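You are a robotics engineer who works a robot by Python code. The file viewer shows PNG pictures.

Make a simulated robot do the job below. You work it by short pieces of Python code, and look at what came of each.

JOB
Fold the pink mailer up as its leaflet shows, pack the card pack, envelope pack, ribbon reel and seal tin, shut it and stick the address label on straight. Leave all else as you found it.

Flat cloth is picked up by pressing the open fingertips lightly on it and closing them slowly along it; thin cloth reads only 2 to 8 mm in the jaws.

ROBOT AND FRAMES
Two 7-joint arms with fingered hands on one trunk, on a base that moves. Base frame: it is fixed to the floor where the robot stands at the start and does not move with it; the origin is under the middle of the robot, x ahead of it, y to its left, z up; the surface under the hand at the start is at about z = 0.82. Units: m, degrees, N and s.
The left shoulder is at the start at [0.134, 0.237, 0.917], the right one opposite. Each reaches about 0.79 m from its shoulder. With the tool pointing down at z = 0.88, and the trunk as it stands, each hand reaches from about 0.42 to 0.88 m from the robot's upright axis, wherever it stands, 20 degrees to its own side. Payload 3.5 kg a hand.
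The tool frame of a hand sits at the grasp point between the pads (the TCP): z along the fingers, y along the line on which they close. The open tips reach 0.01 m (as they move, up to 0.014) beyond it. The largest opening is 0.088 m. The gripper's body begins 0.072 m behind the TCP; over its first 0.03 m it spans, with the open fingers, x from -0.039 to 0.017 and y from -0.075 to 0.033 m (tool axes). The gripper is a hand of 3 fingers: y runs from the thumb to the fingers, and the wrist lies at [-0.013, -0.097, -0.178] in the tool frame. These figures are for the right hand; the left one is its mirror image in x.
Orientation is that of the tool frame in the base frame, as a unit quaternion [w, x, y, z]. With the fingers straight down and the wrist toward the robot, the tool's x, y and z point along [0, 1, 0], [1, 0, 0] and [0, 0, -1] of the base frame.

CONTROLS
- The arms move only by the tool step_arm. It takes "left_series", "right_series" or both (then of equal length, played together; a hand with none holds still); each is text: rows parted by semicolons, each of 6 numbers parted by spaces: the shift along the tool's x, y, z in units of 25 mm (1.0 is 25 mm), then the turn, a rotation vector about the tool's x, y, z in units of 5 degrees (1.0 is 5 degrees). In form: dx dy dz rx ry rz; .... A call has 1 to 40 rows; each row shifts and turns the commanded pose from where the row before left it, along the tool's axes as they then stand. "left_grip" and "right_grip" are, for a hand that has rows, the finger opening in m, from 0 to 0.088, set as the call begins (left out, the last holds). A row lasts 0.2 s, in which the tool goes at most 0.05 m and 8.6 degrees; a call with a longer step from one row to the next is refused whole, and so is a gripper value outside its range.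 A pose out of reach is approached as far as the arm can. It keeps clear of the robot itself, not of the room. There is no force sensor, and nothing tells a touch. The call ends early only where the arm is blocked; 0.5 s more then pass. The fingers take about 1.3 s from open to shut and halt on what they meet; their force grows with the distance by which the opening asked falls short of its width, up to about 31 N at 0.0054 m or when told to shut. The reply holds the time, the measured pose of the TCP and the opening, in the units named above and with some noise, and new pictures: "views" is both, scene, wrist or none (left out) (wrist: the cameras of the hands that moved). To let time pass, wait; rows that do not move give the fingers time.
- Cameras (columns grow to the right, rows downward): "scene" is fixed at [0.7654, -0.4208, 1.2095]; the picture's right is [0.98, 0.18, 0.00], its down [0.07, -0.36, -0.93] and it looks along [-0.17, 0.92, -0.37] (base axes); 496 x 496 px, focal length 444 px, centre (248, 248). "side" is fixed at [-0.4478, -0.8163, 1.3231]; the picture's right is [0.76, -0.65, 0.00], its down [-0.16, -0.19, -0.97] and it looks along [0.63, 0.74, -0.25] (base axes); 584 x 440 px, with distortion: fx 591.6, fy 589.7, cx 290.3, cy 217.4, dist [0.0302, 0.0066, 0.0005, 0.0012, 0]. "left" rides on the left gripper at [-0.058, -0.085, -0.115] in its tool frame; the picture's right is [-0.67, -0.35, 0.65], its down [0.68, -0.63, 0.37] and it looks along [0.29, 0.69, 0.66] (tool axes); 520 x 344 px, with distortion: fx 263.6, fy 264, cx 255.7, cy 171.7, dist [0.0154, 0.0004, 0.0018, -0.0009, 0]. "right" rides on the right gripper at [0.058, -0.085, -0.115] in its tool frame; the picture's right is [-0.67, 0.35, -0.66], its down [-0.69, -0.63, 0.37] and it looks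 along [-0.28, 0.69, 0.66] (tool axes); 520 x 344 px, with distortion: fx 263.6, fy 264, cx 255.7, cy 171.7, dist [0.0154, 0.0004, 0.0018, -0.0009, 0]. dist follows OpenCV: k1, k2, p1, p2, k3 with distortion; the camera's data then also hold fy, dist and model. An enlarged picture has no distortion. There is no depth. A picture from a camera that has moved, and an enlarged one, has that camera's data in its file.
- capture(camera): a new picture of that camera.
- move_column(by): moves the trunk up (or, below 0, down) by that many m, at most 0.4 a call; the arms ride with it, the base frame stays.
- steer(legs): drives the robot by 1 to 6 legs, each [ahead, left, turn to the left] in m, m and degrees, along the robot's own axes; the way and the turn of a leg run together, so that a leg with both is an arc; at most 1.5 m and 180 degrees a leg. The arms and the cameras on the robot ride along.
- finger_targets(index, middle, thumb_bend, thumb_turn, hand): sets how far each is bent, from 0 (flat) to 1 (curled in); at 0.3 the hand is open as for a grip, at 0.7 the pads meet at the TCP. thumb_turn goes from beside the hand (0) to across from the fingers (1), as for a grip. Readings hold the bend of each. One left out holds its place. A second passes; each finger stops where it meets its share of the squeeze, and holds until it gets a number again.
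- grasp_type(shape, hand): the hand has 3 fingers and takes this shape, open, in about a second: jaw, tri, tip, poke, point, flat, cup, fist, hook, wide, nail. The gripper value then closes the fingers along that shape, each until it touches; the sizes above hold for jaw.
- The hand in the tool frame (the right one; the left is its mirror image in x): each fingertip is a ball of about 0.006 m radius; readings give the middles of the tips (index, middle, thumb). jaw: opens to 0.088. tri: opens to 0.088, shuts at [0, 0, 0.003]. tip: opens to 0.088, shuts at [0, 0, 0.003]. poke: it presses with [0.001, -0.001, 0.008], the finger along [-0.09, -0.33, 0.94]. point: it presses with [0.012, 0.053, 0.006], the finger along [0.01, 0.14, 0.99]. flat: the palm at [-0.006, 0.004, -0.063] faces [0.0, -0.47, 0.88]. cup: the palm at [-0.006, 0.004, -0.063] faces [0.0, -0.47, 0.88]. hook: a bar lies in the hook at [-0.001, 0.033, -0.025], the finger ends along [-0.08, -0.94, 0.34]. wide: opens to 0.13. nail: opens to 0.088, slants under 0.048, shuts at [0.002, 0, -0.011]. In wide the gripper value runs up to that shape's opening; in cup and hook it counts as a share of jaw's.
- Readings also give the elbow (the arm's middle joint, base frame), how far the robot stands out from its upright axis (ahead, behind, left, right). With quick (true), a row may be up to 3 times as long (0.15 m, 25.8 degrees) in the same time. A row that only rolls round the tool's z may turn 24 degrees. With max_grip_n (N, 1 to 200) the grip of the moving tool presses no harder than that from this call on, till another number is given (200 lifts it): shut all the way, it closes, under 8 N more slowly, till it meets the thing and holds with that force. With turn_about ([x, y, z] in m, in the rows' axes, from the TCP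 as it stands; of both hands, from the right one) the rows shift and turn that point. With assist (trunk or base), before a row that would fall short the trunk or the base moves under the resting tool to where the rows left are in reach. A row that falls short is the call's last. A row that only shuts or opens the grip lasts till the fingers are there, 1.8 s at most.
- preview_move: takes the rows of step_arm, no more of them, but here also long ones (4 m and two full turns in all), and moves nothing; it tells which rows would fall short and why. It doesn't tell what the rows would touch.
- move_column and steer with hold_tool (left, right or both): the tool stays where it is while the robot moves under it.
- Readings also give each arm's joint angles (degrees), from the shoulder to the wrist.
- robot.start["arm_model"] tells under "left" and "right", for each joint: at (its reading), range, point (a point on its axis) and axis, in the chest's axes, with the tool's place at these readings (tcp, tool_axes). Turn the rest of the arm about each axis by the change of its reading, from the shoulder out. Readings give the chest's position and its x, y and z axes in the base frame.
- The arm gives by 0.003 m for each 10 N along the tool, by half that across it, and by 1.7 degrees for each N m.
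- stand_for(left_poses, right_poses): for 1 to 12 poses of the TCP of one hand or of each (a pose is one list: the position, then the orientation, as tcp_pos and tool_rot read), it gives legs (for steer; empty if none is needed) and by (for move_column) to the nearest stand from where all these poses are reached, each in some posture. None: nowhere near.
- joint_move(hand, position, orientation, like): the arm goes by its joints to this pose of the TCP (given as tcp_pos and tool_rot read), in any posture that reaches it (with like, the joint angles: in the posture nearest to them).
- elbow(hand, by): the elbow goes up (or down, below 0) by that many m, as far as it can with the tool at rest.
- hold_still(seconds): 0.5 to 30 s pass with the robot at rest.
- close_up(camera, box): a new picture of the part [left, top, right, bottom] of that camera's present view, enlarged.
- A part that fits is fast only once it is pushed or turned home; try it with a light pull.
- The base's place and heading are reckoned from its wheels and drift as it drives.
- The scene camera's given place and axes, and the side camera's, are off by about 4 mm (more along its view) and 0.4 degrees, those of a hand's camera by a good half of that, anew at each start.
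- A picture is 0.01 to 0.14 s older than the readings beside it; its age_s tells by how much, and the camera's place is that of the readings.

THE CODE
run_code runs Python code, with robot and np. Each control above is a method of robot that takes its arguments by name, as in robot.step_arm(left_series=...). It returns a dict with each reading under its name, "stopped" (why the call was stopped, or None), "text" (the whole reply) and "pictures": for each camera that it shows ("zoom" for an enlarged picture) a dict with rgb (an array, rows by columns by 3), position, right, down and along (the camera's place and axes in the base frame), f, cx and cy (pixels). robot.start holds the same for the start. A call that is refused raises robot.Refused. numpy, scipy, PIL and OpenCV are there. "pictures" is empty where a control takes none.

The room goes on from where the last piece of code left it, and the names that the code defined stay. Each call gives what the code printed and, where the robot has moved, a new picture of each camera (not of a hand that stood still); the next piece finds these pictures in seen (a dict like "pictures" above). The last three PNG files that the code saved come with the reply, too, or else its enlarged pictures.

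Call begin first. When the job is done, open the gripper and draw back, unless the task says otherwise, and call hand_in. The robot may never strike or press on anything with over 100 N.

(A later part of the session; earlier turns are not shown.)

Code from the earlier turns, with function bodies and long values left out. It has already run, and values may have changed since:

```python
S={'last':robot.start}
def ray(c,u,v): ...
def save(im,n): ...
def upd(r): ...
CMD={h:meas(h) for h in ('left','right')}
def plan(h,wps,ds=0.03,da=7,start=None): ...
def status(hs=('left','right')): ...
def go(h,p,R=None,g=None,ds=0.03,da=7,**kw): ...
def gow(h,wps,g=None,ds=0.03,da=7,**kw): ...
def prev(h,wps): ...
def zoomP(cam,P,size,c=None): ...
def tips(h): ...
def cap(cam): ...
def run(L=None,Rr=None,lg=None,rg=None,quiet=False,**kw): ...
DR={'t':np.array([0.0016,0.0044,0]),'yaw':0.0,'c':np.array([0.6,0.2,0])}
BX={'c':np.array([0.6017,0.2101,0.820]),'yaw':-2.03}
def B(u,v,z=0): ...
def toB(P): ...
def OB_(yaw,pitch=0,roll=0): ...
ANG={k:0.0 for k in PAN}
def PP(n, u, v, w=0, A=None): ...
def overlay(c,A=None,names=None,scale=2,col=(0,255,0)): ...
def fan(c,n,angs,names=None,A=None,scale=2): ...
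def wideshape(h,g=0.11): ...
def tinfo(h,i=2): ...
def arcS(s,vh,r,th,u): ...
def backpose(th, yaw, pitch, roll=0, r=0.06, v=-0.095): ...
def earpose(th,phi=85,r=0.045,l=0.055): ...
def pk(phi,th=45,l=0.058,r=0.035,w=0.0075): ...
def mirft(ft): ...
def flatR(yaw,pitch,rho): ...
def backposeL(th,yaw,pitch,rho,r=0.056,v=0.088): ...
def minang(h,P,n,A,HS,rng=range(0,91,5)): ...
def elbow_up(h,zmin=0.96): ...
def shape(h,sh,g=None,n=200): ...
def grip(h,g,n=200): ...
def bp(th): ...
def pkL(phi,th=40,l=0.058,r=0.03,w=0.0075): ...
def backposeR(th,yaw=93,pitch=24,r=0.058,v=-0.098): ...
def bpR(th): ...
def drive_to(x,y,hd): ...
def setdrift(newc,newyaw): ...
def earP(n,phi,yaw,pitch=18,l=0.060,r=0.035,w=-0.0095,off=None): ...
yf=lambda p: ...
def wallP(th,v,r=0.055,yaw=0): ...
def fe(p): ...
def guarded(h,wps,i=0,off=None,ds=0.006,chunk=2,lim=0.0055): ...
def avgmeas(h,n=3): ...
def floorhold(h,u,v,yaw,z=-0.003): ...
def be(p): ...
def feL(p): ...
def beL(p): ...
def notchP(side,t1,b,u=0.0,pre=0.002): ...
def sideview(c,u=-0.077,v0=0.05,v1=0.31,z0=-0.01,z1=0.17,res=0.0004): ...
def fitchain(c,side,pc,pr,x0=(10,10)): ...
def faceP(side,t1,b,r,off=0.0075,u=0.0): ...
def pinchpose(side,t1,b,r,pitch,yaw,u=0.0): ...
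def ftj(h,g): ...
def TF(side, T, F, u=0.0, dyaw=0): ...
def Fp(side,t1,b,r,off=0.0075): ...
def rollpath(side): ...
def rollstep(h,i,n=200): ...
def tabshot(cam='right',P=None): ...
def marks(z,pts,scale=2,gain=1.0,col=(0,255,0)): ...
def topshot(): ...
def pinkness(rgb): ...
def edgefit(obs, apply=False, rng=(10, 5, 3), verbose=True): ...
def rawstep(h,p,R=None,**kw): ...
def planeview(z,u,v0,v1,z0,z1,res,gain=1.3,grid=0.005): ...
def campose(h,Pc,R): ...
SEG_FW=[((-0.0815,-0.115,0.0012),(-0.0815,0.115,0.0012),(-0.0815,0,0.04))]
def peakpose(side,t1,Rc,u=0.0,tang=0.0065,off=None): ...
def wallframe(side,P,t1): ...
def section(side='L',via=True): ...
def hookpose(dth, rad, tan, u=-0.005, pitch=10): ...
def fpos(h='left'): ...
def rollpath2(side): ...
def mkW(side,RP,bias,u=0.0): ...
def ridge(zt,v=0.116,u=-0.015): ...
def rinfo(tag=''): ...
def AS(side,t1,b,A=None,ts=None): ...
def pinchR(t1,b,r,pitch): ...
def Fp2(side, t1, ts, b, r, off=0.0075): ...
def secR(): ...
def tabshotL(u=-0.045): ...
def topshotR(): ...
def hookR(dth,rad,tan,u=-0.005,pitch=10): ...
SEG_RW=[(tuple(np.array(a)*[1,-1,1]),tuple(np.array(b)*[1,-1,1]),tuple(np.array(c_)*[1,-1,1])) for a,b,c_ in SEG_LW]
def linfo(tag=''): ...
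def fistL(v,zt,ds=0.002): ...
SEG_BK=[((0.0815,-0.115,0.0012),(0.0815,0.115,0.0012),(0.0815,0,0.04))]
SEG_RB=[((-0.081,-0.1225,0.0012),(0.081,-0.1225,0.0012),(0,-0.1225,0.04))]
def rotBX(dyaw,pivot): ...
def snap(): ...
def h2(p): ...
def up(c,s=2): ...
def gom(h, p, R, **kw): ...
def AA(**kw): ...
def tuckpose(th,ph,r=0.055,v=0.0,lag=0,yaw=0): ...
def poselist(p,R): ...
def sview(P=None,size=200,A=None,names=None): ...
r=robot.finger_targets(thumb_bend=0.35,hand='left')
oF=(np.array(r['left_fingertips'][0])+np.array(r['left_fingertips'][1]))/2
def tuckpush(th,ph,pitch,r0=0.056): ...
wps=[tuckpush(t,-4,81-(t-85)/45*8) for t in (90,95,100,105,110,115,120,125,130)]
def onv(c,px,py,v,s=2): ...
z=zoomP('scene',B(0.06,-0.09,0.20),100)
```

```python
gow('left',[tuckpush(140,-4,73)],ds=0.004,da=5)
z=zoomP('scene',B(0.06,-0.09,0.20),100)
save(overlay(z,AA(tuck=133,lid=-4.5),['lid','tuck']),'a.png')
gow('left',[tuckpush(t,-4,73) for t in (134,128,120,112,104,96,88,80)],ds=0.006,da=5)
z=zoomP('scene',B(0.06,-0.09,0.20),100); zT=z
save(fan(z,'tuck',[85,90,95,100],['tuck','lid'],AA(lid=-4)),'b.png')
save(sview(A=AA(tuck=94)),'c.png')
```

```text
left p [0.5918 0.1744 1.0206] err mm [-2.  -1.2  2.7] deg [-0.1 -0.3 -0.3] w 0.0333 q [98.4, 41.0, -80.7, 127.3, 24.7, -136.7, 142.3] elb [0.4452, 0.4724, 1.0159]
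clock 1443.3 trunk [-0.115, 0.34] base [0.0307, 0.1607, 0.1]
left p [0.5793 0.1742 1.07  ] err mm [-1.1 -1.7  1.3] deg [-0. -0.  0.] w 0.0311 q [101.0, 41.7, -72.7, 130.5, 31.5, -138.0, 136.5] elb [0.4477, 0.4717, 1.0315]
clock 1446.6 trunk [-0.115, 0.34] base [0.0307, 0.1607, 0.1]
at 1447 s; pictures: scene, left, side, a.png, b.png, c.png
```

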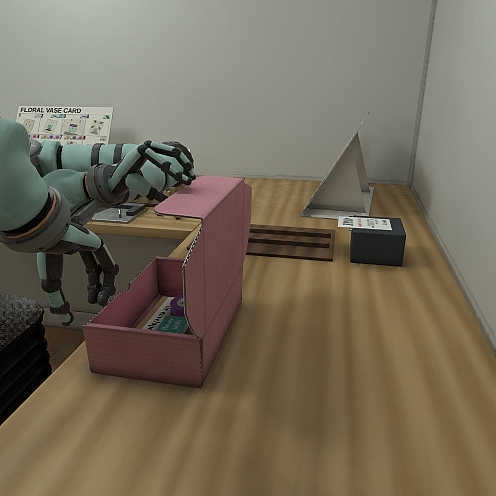

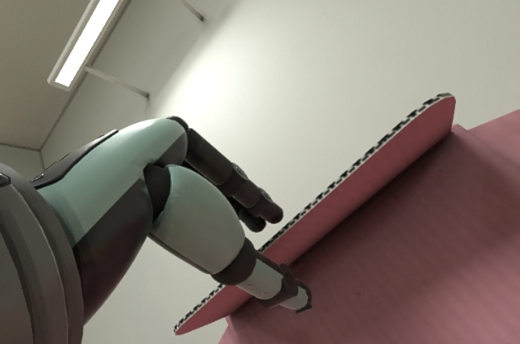

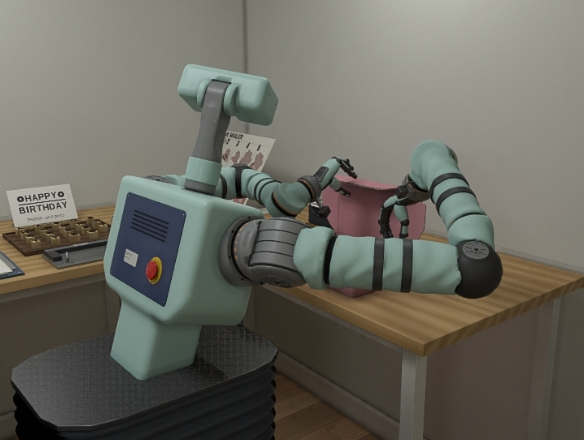

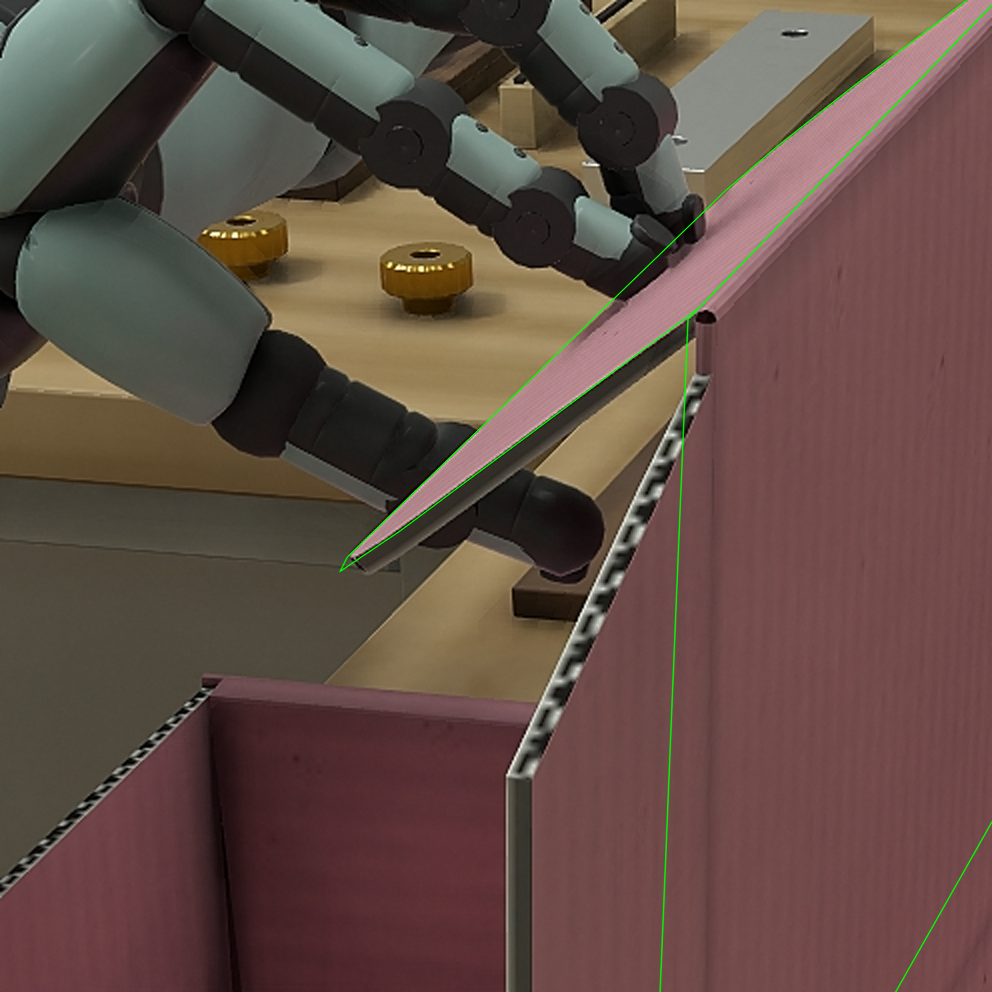

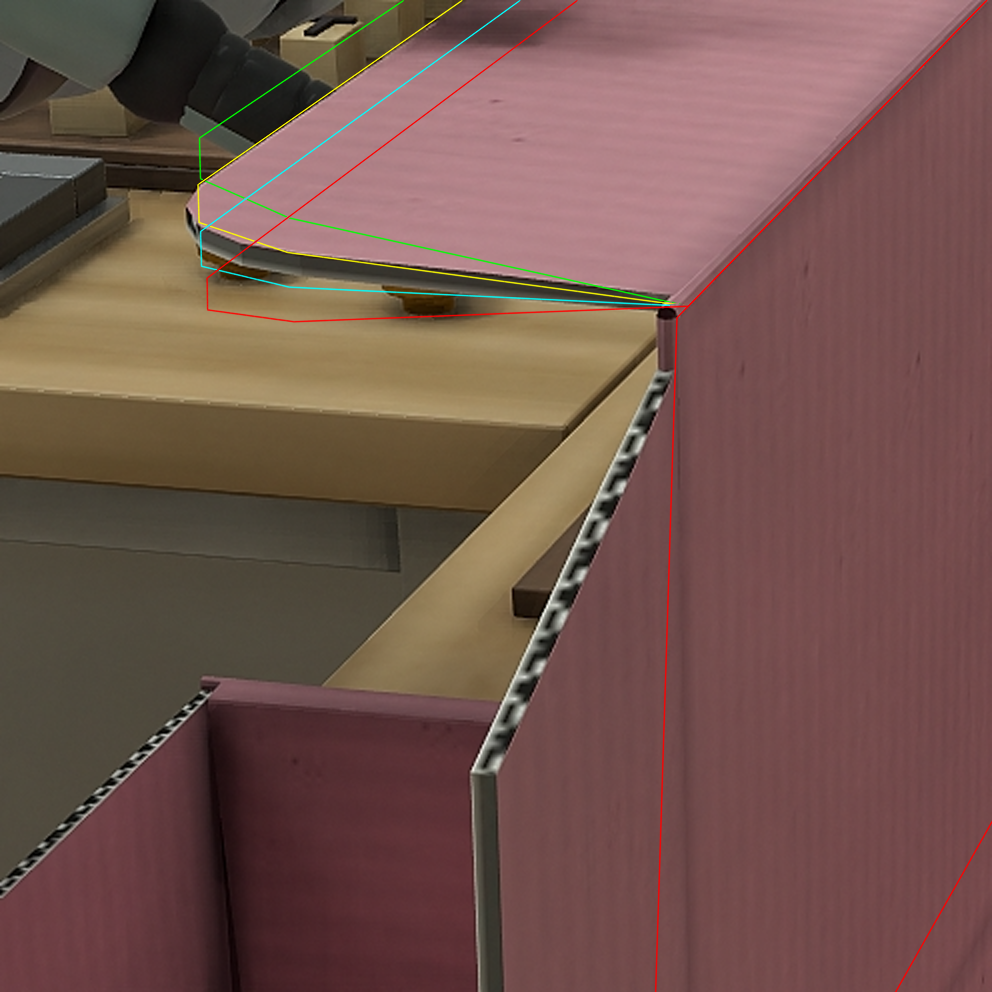

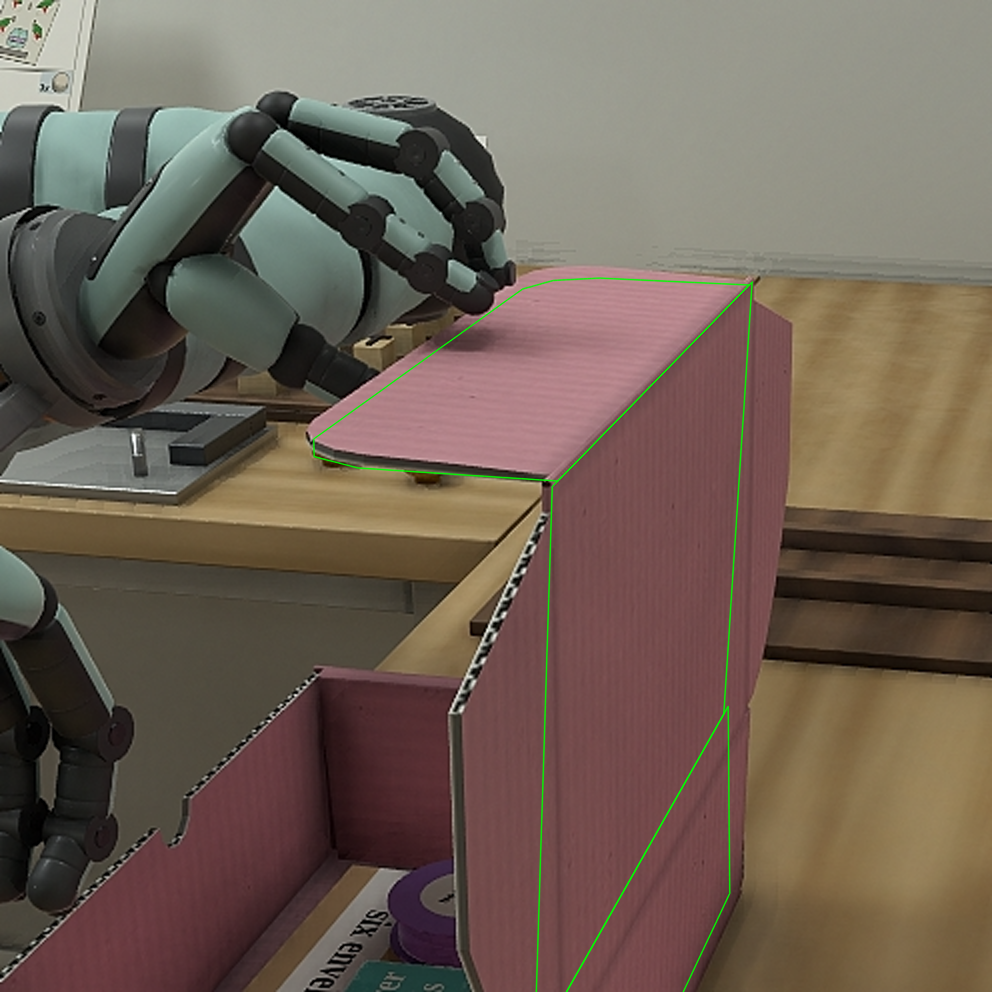

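```python
p,R=CMD['left']
gow('left',[(p+np.array([-0.045,0,0.005]),R)],ds=0.012)
ANG['tuck']=89; ANG['lid']=-2.5
print(BX)
edgefit([(cap('right'),SEG_RB),(cap('scene'),SEG_BK+SEG_RB)],apply=True)
print(BX)
def dustpose(h,th,ph=None,r=0.054,s=0.085,psi=None):
    ph=ANG['lid'] if ph is None else ph
    sg=1 if h=='left' else -1; n='dustL' if h=='left' else 'dustR'
    A=AA(lid=ph,**{n:th})
    P=PP(n,0.155+s,sg*(0.11+r),0,A)
    A2=AA(lid=ph,**{n:th if psi is None else psi})
    P0=PP(n,0.155+s,sg*0.11,0,A2)
    z=(P0-PP(n,0.155+s,sg*0.12,0,A2))/0.01
    y=(PP(n,0.155+s,sg*0.11,-0.01,A2)-P0)/0.01
    return P,np.column_stack([np.cross(y,z),y,z])
for h in ('left','right'):
    P,R=dustpose(h,0); print(h,toB(P),R.round(2))
    ps=[dustpose(h,0,r=0.10),dustpose(h,0),dustpose(h,30),dustpose(h,65),dustpose(h,110,psi=65)]
    print(robot.stand_for(**{h+'_poses':[poselist(*w) for w in ps]})['text'])
pl=plan('left',[(CMD['left'][0]+[0,0,0.01],CMD['left'][1])],ds=0.005); print(type(pl),len(pl),type(pl[0]),pl[0])
```

```text
left p [0.535  0.1752 1.0758] err mm [-0.4 -0.7  2.1] deg [ 0.   0.  -0.1] w 0.0317 q [94.4, 35.5, -65.1, 137.3, 33.7, -149.9, 132.2] elb [0.453, 0.452, 0.994]
clock 1447.8 trunk [-0.115, 0.34] base [0.0307, 0.1607, 0.1]
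{'c': array([0.547 , 0.1767, 0.82  ]), 'yaw': np.float64(-1.4454950529466364)}
edgefit n 42 shift mm [0.8 0.6] dyaw -0.02 med res 0.34
{'c': array([0.5478, 0.1773, 0.82  ]), 'yaw': np.float64(-1.4658926011357971)}
{'c': array([0.5478, 0.1773, 0.82  ]), 'yaw': np.float64(-1.4658926011357971)}
left [0.0837 0.164  0.1629] [[-0.04  1.   -0.03]
 [ 0.   -0.03 -1.  ]
 [-1.   -0.04  0.  ]]
legs: []
by: 0.0
right [ 0.0837 -0.164   0.1629] [[ 0.04  1.    0.03]
 [-0.   -0.03  1.  ]
 [ 1.   -0.04  0.  ]]
legs: []
by: 0.1
<class 'list'> 2 <class 'tuple'> (array([0.5354, 0.1759, 1.0787]), array([[ 0.0252,  0.2923,  0.956 ],
       [ 0.9997, -0.0074, -0.0241],
       [ 0.    ,  0.9563, -0.2924]]))
at 1448 s; pictures: scene, left, side
```

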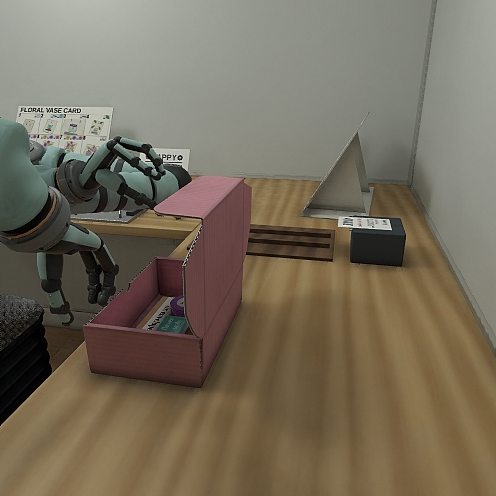

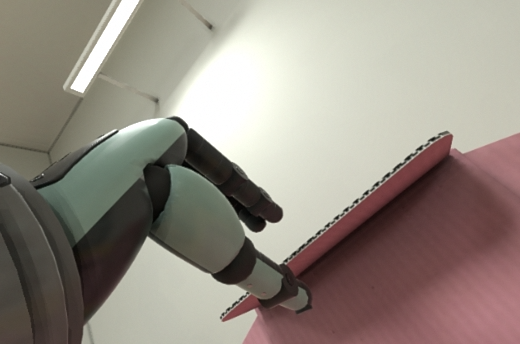

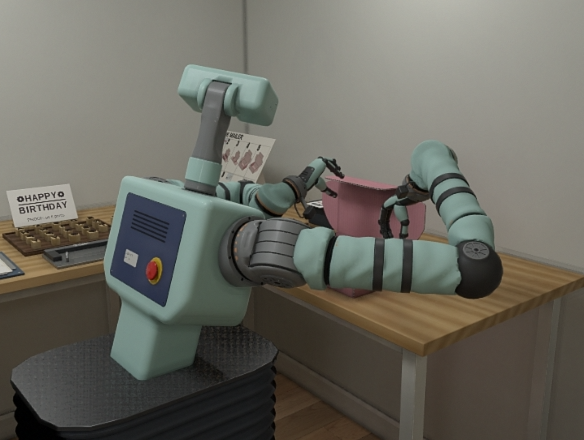

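```python
def dseq(h):
    return [dustpose(h,0),dustpose(h,20),dustpose(h,45),dustpose(h,65),dustpose(h,90,psi=65),dustpose(h,112,psi=65)]
RL0=dustpose('left',0)[1]; RR0=dustpose('right',0)[1]
wL=[(B(-0.025,0.16,0.255),CMD['left'][1]),(B(0.02,0.25,0.21),RL0),dustpose('left',0,r=0.11)]
wR=[(B(-0.02,-0.25,0.19),CMD['right'][1]),(B(0.02,-0.26,0.19),RR0),dustpose('right',0,r=0.11)]
prev('left',wL+dseq('left'))
prev('right',wR+dseq('right'))
```

```text
left hand would fall short: row 1, 2, 3, 4, 5, 6, 7 (row 1: joint 4 at its end (1 is at the shoulder); short by 0.101 m and 0.0 degrees; another posture of the arm reaches the last pose; with assist the robot looks for a place from which the rows are in reach)
left fingertips at the last pose, as now bent (base frame): [[0.587, 0.265, 0.989], [0.587, 0.268, 0.976], [0.565, 0.224, 0.981]]
right hand would fall short: row 8, 9 (row 8: the arm would meet the other arm; short by 0.005 m and 0.0 degrees; the last pose is in reach with the trunk moved by 0.05 m; with assist the robot looks for a place from which the rows are in reach)
right fingertips at the last pose, as now bent (base frame): [[0.592, 0.066, 0.988], [0.591, 0.066, 0.974], [0.572, 0.109, 0.983]]
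at 1448 s; pictures: scene, side
```

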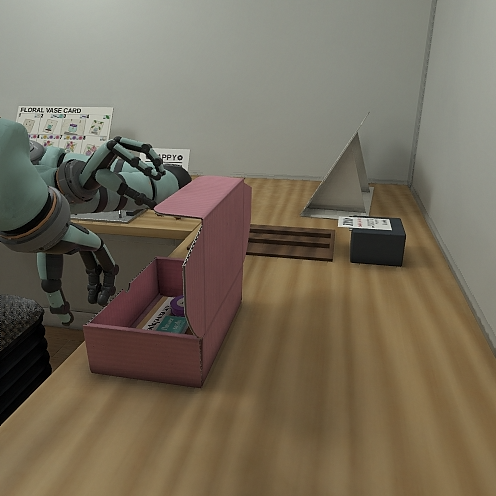

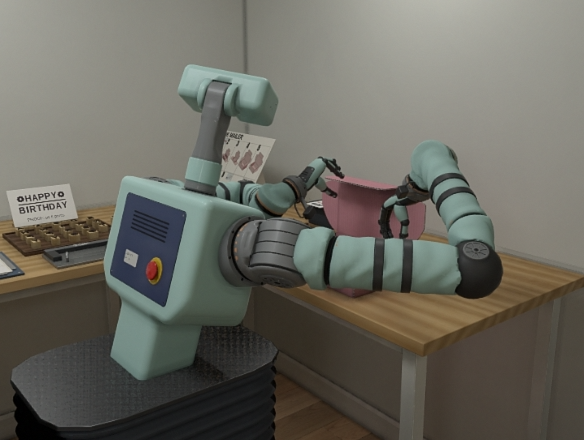

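```python
print(DR)
e0=edgefit([(cap('right'),SEG_RB+SEG_RW+SEG_FW)],apply=False); print(e0)
drive_to(-0.06,0.177,-1.4)
status()
go('right',B(-0.03,-0.19,0.15),OB_(80))
e1=edgefit([(cap('right'),SEG_RB+SEG_RW+SEG_FW)],apply=False); print(e1)
save(overlay(cap('right'),ANG),'a.png')
prev('left',[(B(-0.06,0.05,0.26),OB_(-20,55)),(B(0.0,0.24,0.22),RL0),dustpose('left',0,r=0.11)]+dseq('left'))
prev('right',wR+dseq('right'))
```

```text
{'t': array([0.0021, 0.0047, 0.    ]), 'yaw': np.float64(0.23657346740703955), 'c': array([0.6, 0.2, 0. ])}
edgefit n 55 shift mm [ 1.5 -0.8] dyaw -0.93 med res 0.53
[ 0.0015 -0.0008 -0.93  ]
None  [-0.0601, 0.1783, -1.4]
left p [0.4418 0.1797 1.0739] err mm [0. 0. 0.] deg [0. 0. 0.] w 0.0329 q [94.4, 35.5, -65.2, 137.2, 33.6, -149.9, 132.3] elb [0.366, 0.4611, 0.9934]
right p [ 0.4138 -0.0084  0.969 ] err mm [0. 0. 0.] deg [0. 0. 0.] w 0.0353 q [74.4, 72.1, -25.2, 113.5, 139.6, -98.5, 11.9] elb [0.2381, -0.3007, 1.0148]
clock 1449.9 trunk [-0.115, 0.339] base [-0.0601, 0.1783, -1.4]
right p [ 0.5131 -0.0111  0.9687] err mm [ 0.1  0.7 -1.3] deg [-0.2  0.4  0.1] w 0.0353 q [84.9, 60.0, -32.8, 86.9, 139.1, -107.8, 1.5] elb [0.2934, -0.2491, 1.0189]
clock 1451.1 trunk [-0.115, 0.339] base [-0.0601, 0.1783, -1.4]
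edgefit n 57 shift mm [-1.3 -0. ] dyaw -0.53 med res 0.56
[-0.0013 -0.     -0.525 ]
every row is in reach
left fingertips at the last pose, as now bent (base frame): [[0.588, 0.266, 0.989], [0.588, 0.269, 0.976], [0.566, 0.225, 0.981]]
every row is in reach
right fingertips at the last pose, as now bent (base frame): [[0.593, 0.067, 0.989], [0.592, 0.067, 0.975], [0.573, 0.11, 0.985]]
at 1451 s; pictures: scene, left, side, a.png
```

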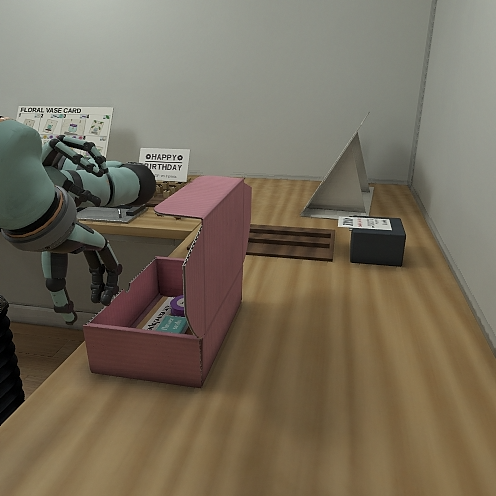

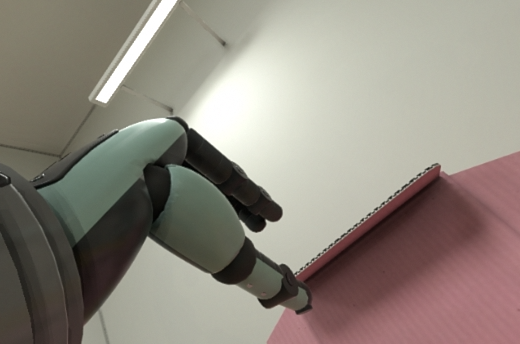

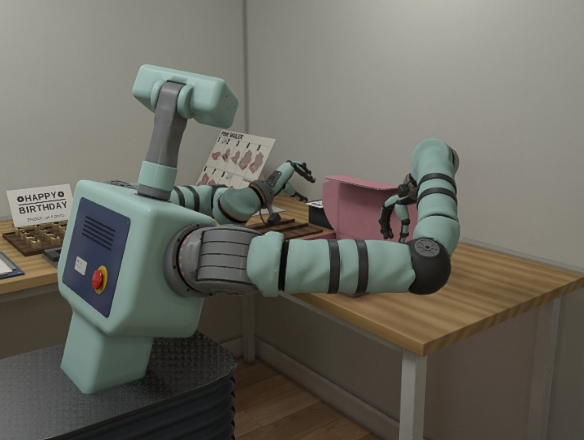

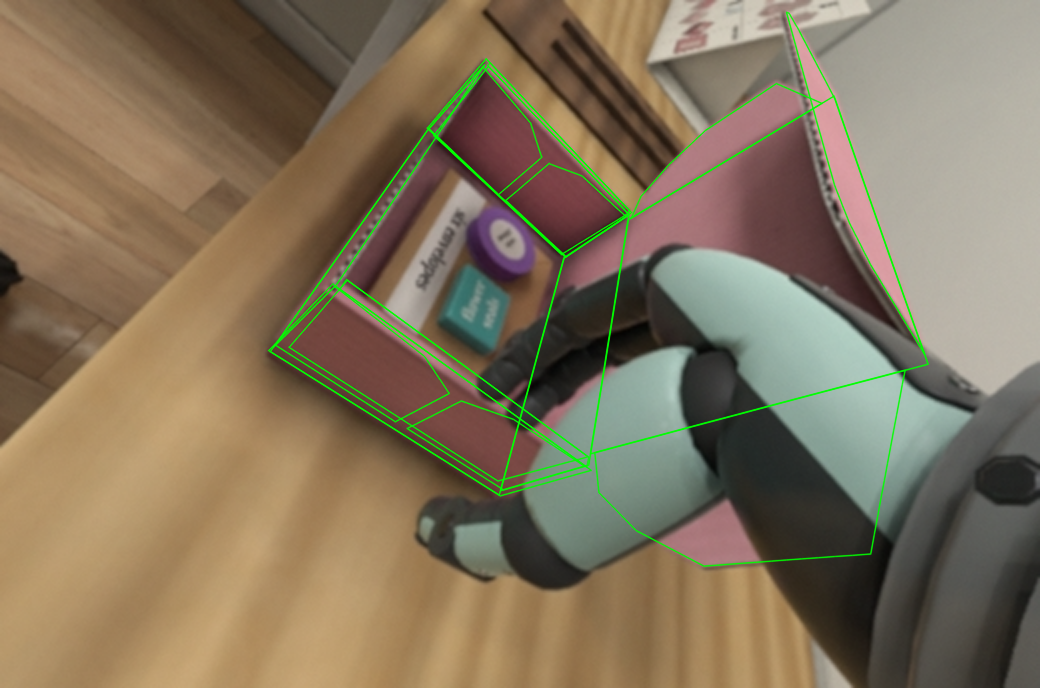

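```python
setdrift(BX['c']+np.array([-0.002,0.0005,0]),BX['yaw']+0.2)
RL0=dustpose('left',0)[1]; RR0=dustpose('right',0)[1]
shape('left','jaw',0.035)
gow('left',[(B(-0.06,0.05,0.26),OB_(-20,55)),(B(0.0,0.24,0.22),RL0),dustpose('left',0,r=0.11)])
gow('right',[(B(-0.02,-0.25,0.19),CMD['right'][1]),(B(0.02,-0.26,0.19),RR0),dustpose('right',0,r=0.11)])
save(overlay(cap('left'),ANG,['lid','tuck','dustL','sideL']),'a.png'); save(overlay(cap('right'),ANG,['lid','tuck','dustR','sideR']),'b.png')
```

```text
{'t': array([0.    , 0.0054, 0.    ]), 'yaw': np.float64(0.4365734674070395), 'c': array([0.6, 0.2, 0. ])}
left p [0.6351 0.395  0.9839] err mm [ 0.7 -0.9  1. ] deg [ 0.1  0.1 -0.1] w 0.0333 q [108.0, 76.2, -111.2, 76.2, 35.4, 50.5, 133.2] elb [0.2727, 0.6211, 1.0874]
clock 1459.2 trunk [-0.115, 0.339] base [-0.0601, 0.1783, -1.4]
right p [ 0.6269 -0.0455  0.9813] err mm [ 2.2 -1.6 -1.6] deg [ 0.1  0.1 -0.1] w 0.0353 q [57.6, 51.3, -12.1, 76.4, 133.4, -51.3, 46.4] elb [0.2457, -0.2571, 0.8976]
clock 1464.9 trunk [-0.115, 0.339] base [-0.0601, 0.1783, -1.4]
at 1465 s; pictures: scene, right, left, side, a.png, b.png
```

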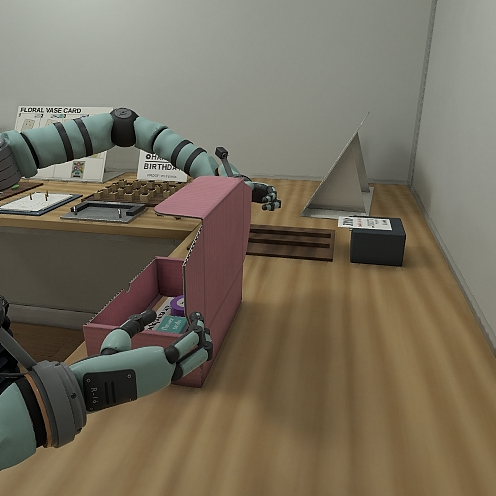

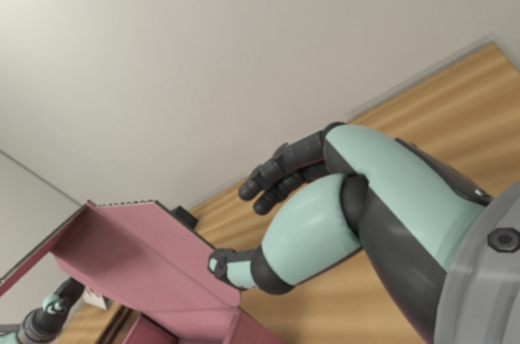

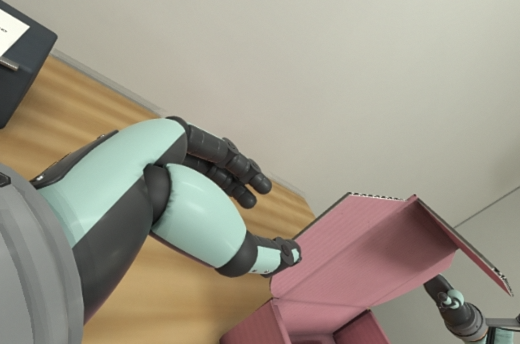

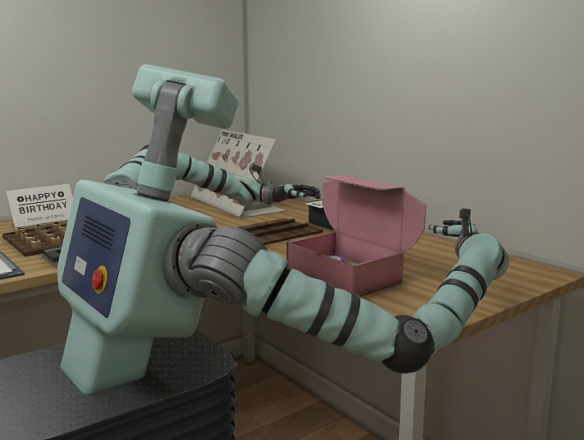

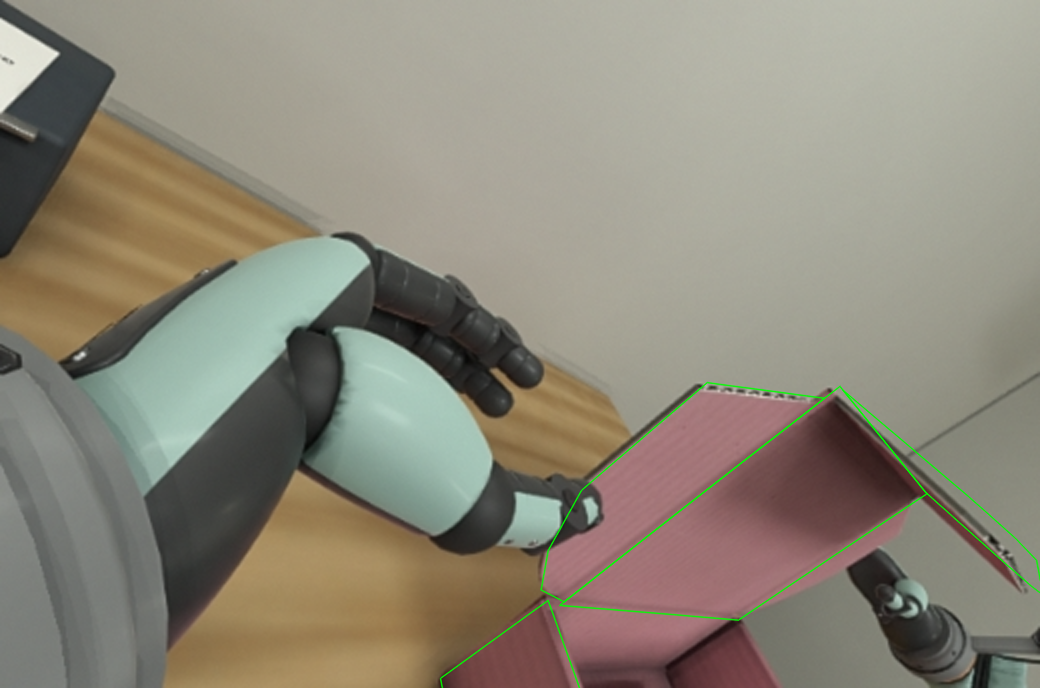

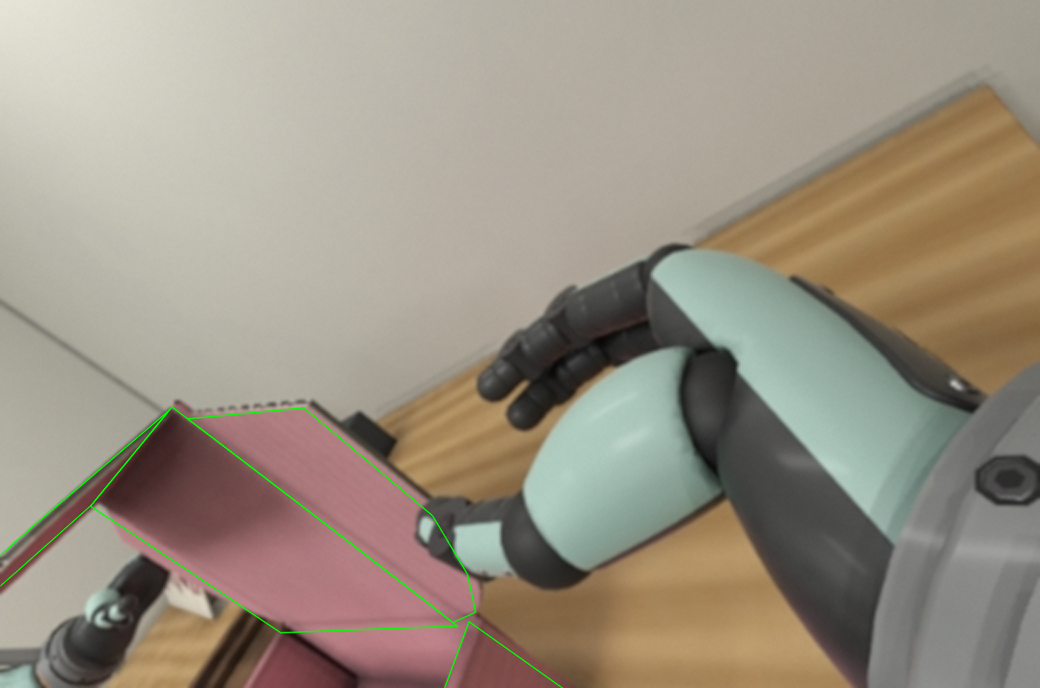

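```python
SD=0.09
def dp(h,th,**kw): return dustpose(h,th,s=SD,**kw)
prev('left',[dp('left',0),dp('left',20),dp('left',45),dp('left',65),dp('left',90,psi=65),dp('left',112,psi=65)])
prev('right',[dp('right',0),dp('right',20),dp('right',45),dp('right',65),dp('right',90,psi=65),dp('right',112,psi=65)])
def both(fl,fr,**kw):
    return run(L=list(fl),Rr=list(fr),**kw)
both([dp('left',0,r=r) for r in np.linspace(0.10,0.054,6)],[dp('right',0,r=r) for r in np.linspace(0.10,0.054,6)])
print([toB(t) for t in tips('left')],[toB(t) for t in tips('right')])
save(overlay(cap('left'),ANG,['lid','tuck','dustL','sideL']),'a.png'); save(overlay(cap('right'),ANG,['lid','tuck','dustR','sideR']),'b.png')
```

```text
every row is in reach
left fingertips at the last pose, as now bent (base frame): [[0.595, 0.286, 0.996], [0.594, 0.286, 0.982], [0.574, 0.244, 0.992]]
every row is in reach
right fingertips at the last pose, as now bent (base frame): [[0.591, 0.068, 0.994], [0.591, 0.068, 0.98], [0.571, 0.11, 0.989]]
left p [0.6328 0.3404 0.9893] err mm [-0.6  0.4  1.4] deg [ 0.1  0.1 -0.1] w 0.0333 q [107.7, 73.5, -106.9, 81.7, 42.6, 40.6, 130.4] elb [0.2832, 0.6111, 1.0906]
right p [0.6273 0.0113 0.9876] err mm [ 1.2 -0.7 -0.3] deg [ 0.1  0.1 -0.1] w 0.0353 q [60.3, 49.4, -17.9, 81.7, 124.5, -42.3, 51.6] elb [0.2594, -0.2427, 0.8964]
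clock 1467.2 trunk [-0.115, 0.339] base [-0.0601, 0.1783, -1.4]
[array([0.1069, 0.1609, 0.1727]), array([0.1064, 0.1612, 0.1594]), array([0.0586, 0.1613, 0.1702])] [array([ 0.1084, -0.1611,  0.1711]), array([ 0.1079, -0.1616,  0.1573]), array([ 0.0605, -0.1623,  0.1687])]
at 1467 s; pictures: scene, right, left, side, a.png, b.png
```

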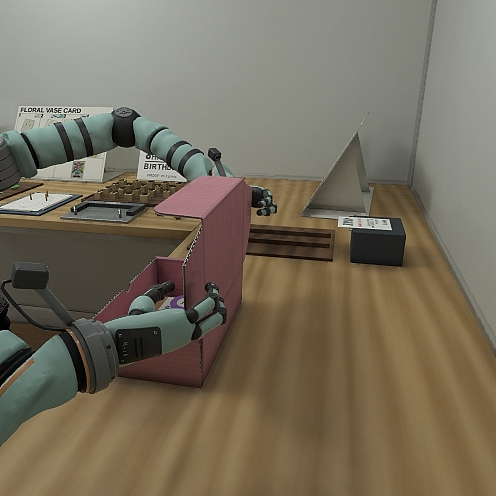

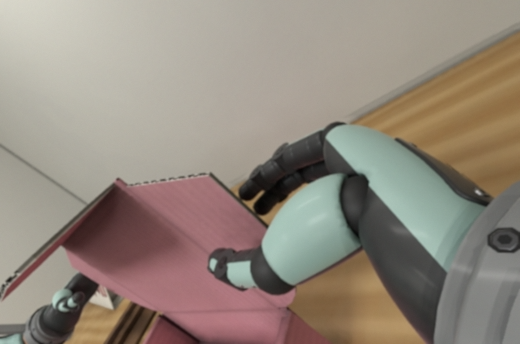

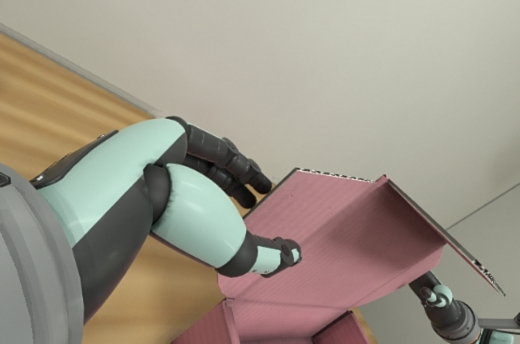

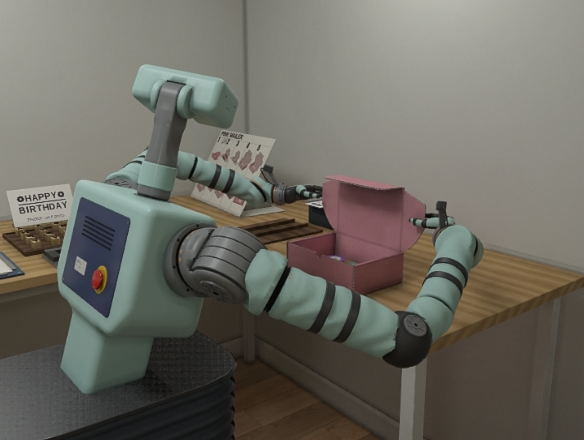

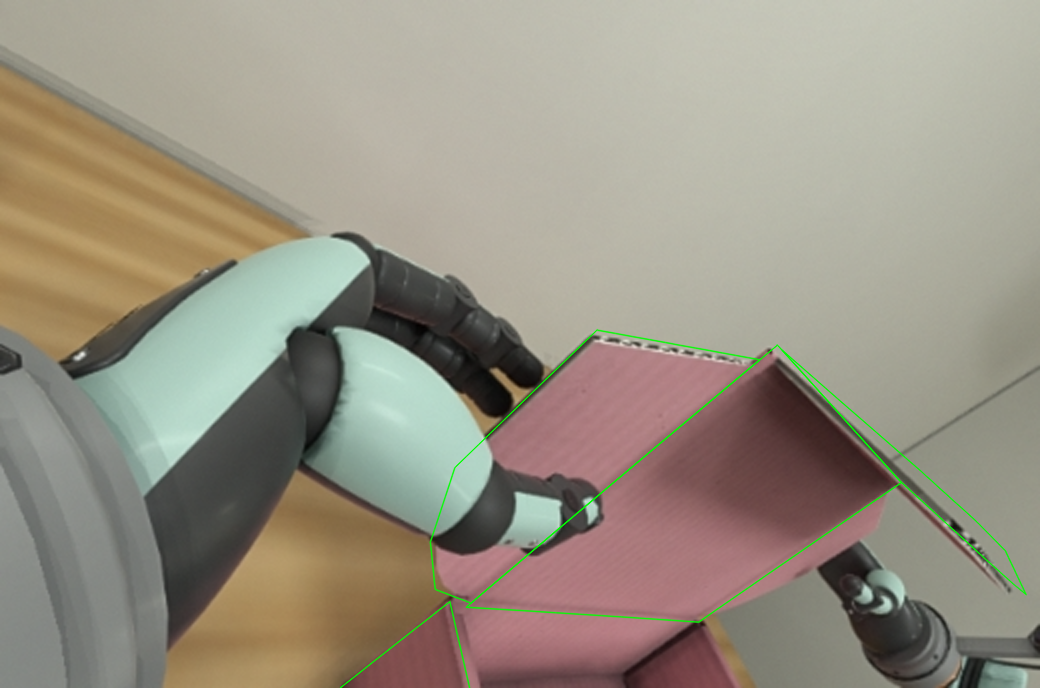

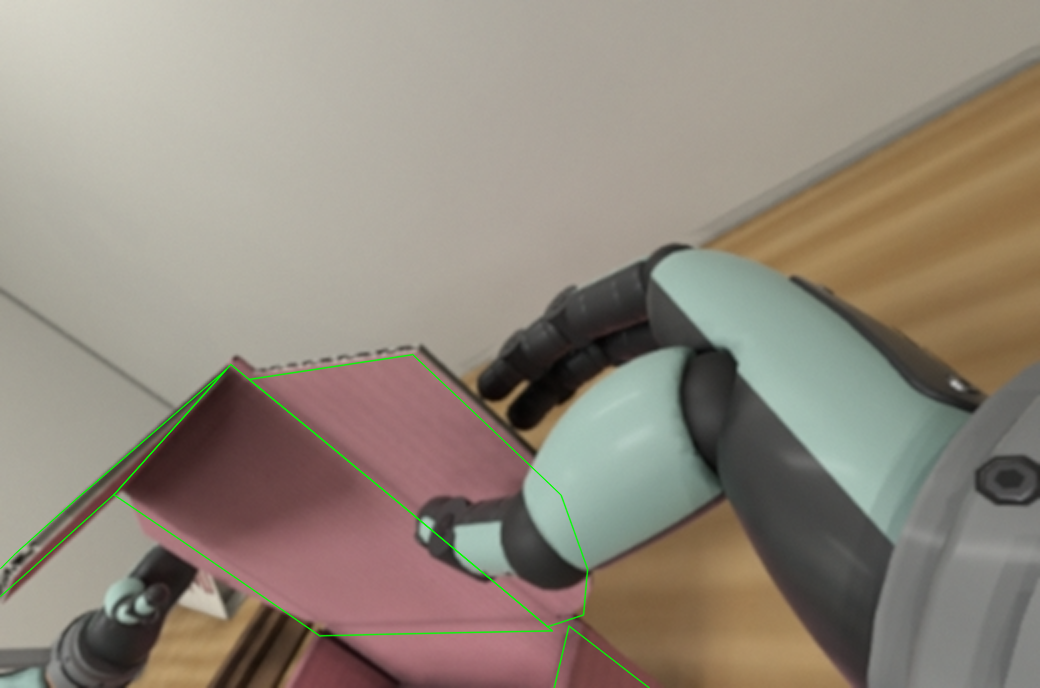

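```python
both([dp('left',0)],[dp('right',0)],lg=0.0,rg=0.0,max_grip_n=15)
print(S['last']['left_width'],S['last']['right_width'])
ths=np.arange(4,25,4)
both([dp('left',t) for t in ths],[dp('right',t) for t in ths])
print(S['last']['left_width'],S['last']['right_width'])
save(sview(A=AA(dustL=24,dustR=24),names=['lid','tuck','sideR','dustR']),'a.png')
ths=np.arange(28,49,4)
both([dp('left',t) for t in ths],[dp('right',t) for t in ths])
A=AA(dustL=48,dustR=48)
save(sview(A=A,names=['lid','tuck','sideR','dustR']),'b.png')
save(np.vstack([overlay(cap('left'),A,['lid','tuck','dustL','sideL']),overlay(cap('right'),A,['lid','tuck','dustR','sideR'])]),'c.png')
```

```text
left p [0.6328 0.3403 0.9891] err mm [-0.6  0.3  1.2] deg [ 0.1  0.2 -0.2] w 0.0004 q [107.7, 73.5, -107.0, 81.7, 42.6, 40.6, 130.5] elb [0.2832, 0.6111, 1.0906]
right p [0.6273 0.0117 0.9876] err mm [ 1.2 -0.3 -0.3] deg [-0.   0.1 -0.1] w 0.0012 q [60.3, 49.5, -17.9, 81.7, 124.5, -42.3, 51.7] elb [0.2594, -0.2427, 0.8964]
clock 1469.3 trunk [-0.115, 0.339] base [-0.0601, 0.1783, -1.4]
0.0004 0.0012
left p [0.6103 0.3383 0.9892] err mm [-1.   2.5  0.3] deg [ 0.  -0.   0.1] w 0.0004 q [101.9, 82.4, -95.9, 109.7, 133.2, 30.6, 42.1] elb [0.2494, 0.647, 1.0868]
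right p [0.6045 0.0139 0.9867] err mm [ 0.2 -3.3 -2.2] deg [0.1 0.1 0. ] w 0.0002 q [50.4, 50.1, -16.3, 108.1, 45.9, -36.7, 124.0] elb [0.221, -0.2586, 0.8667]
clock 1471.0 trunk [-0.115, 0.339] base [-0.0601, 0.1783, -1.4]
0.0004 0.0002
left p [0.5928 0.3252 0.9894] err mm [-0.1  2.2 -0.3] deg [0.1 0.5 0.1] w 0.0005 q [112.9, 74.6, -104.8, 123.9, 152.4, 78.1, 4.6] elb [0.2768, 0.6086, 1.1104]
right p [0.5881 0.029  0.9893] err mm [ 1.7 -1.8 -0.4] deg [ 0.2 -0.1 -0.4] w 0.0001 q [47.9, 25.8, -12.2, 120.8, 14.3, -73.8, 144.1] elb [0.2282, -0.1572, 0.7944]
clock 1472.8 trunk [-0.115, 0.339] base [-0.0601, 0.1783, -1.4]
at 1473 s; pictures: scene, right, left, side, a.png, b.png, c.png
```

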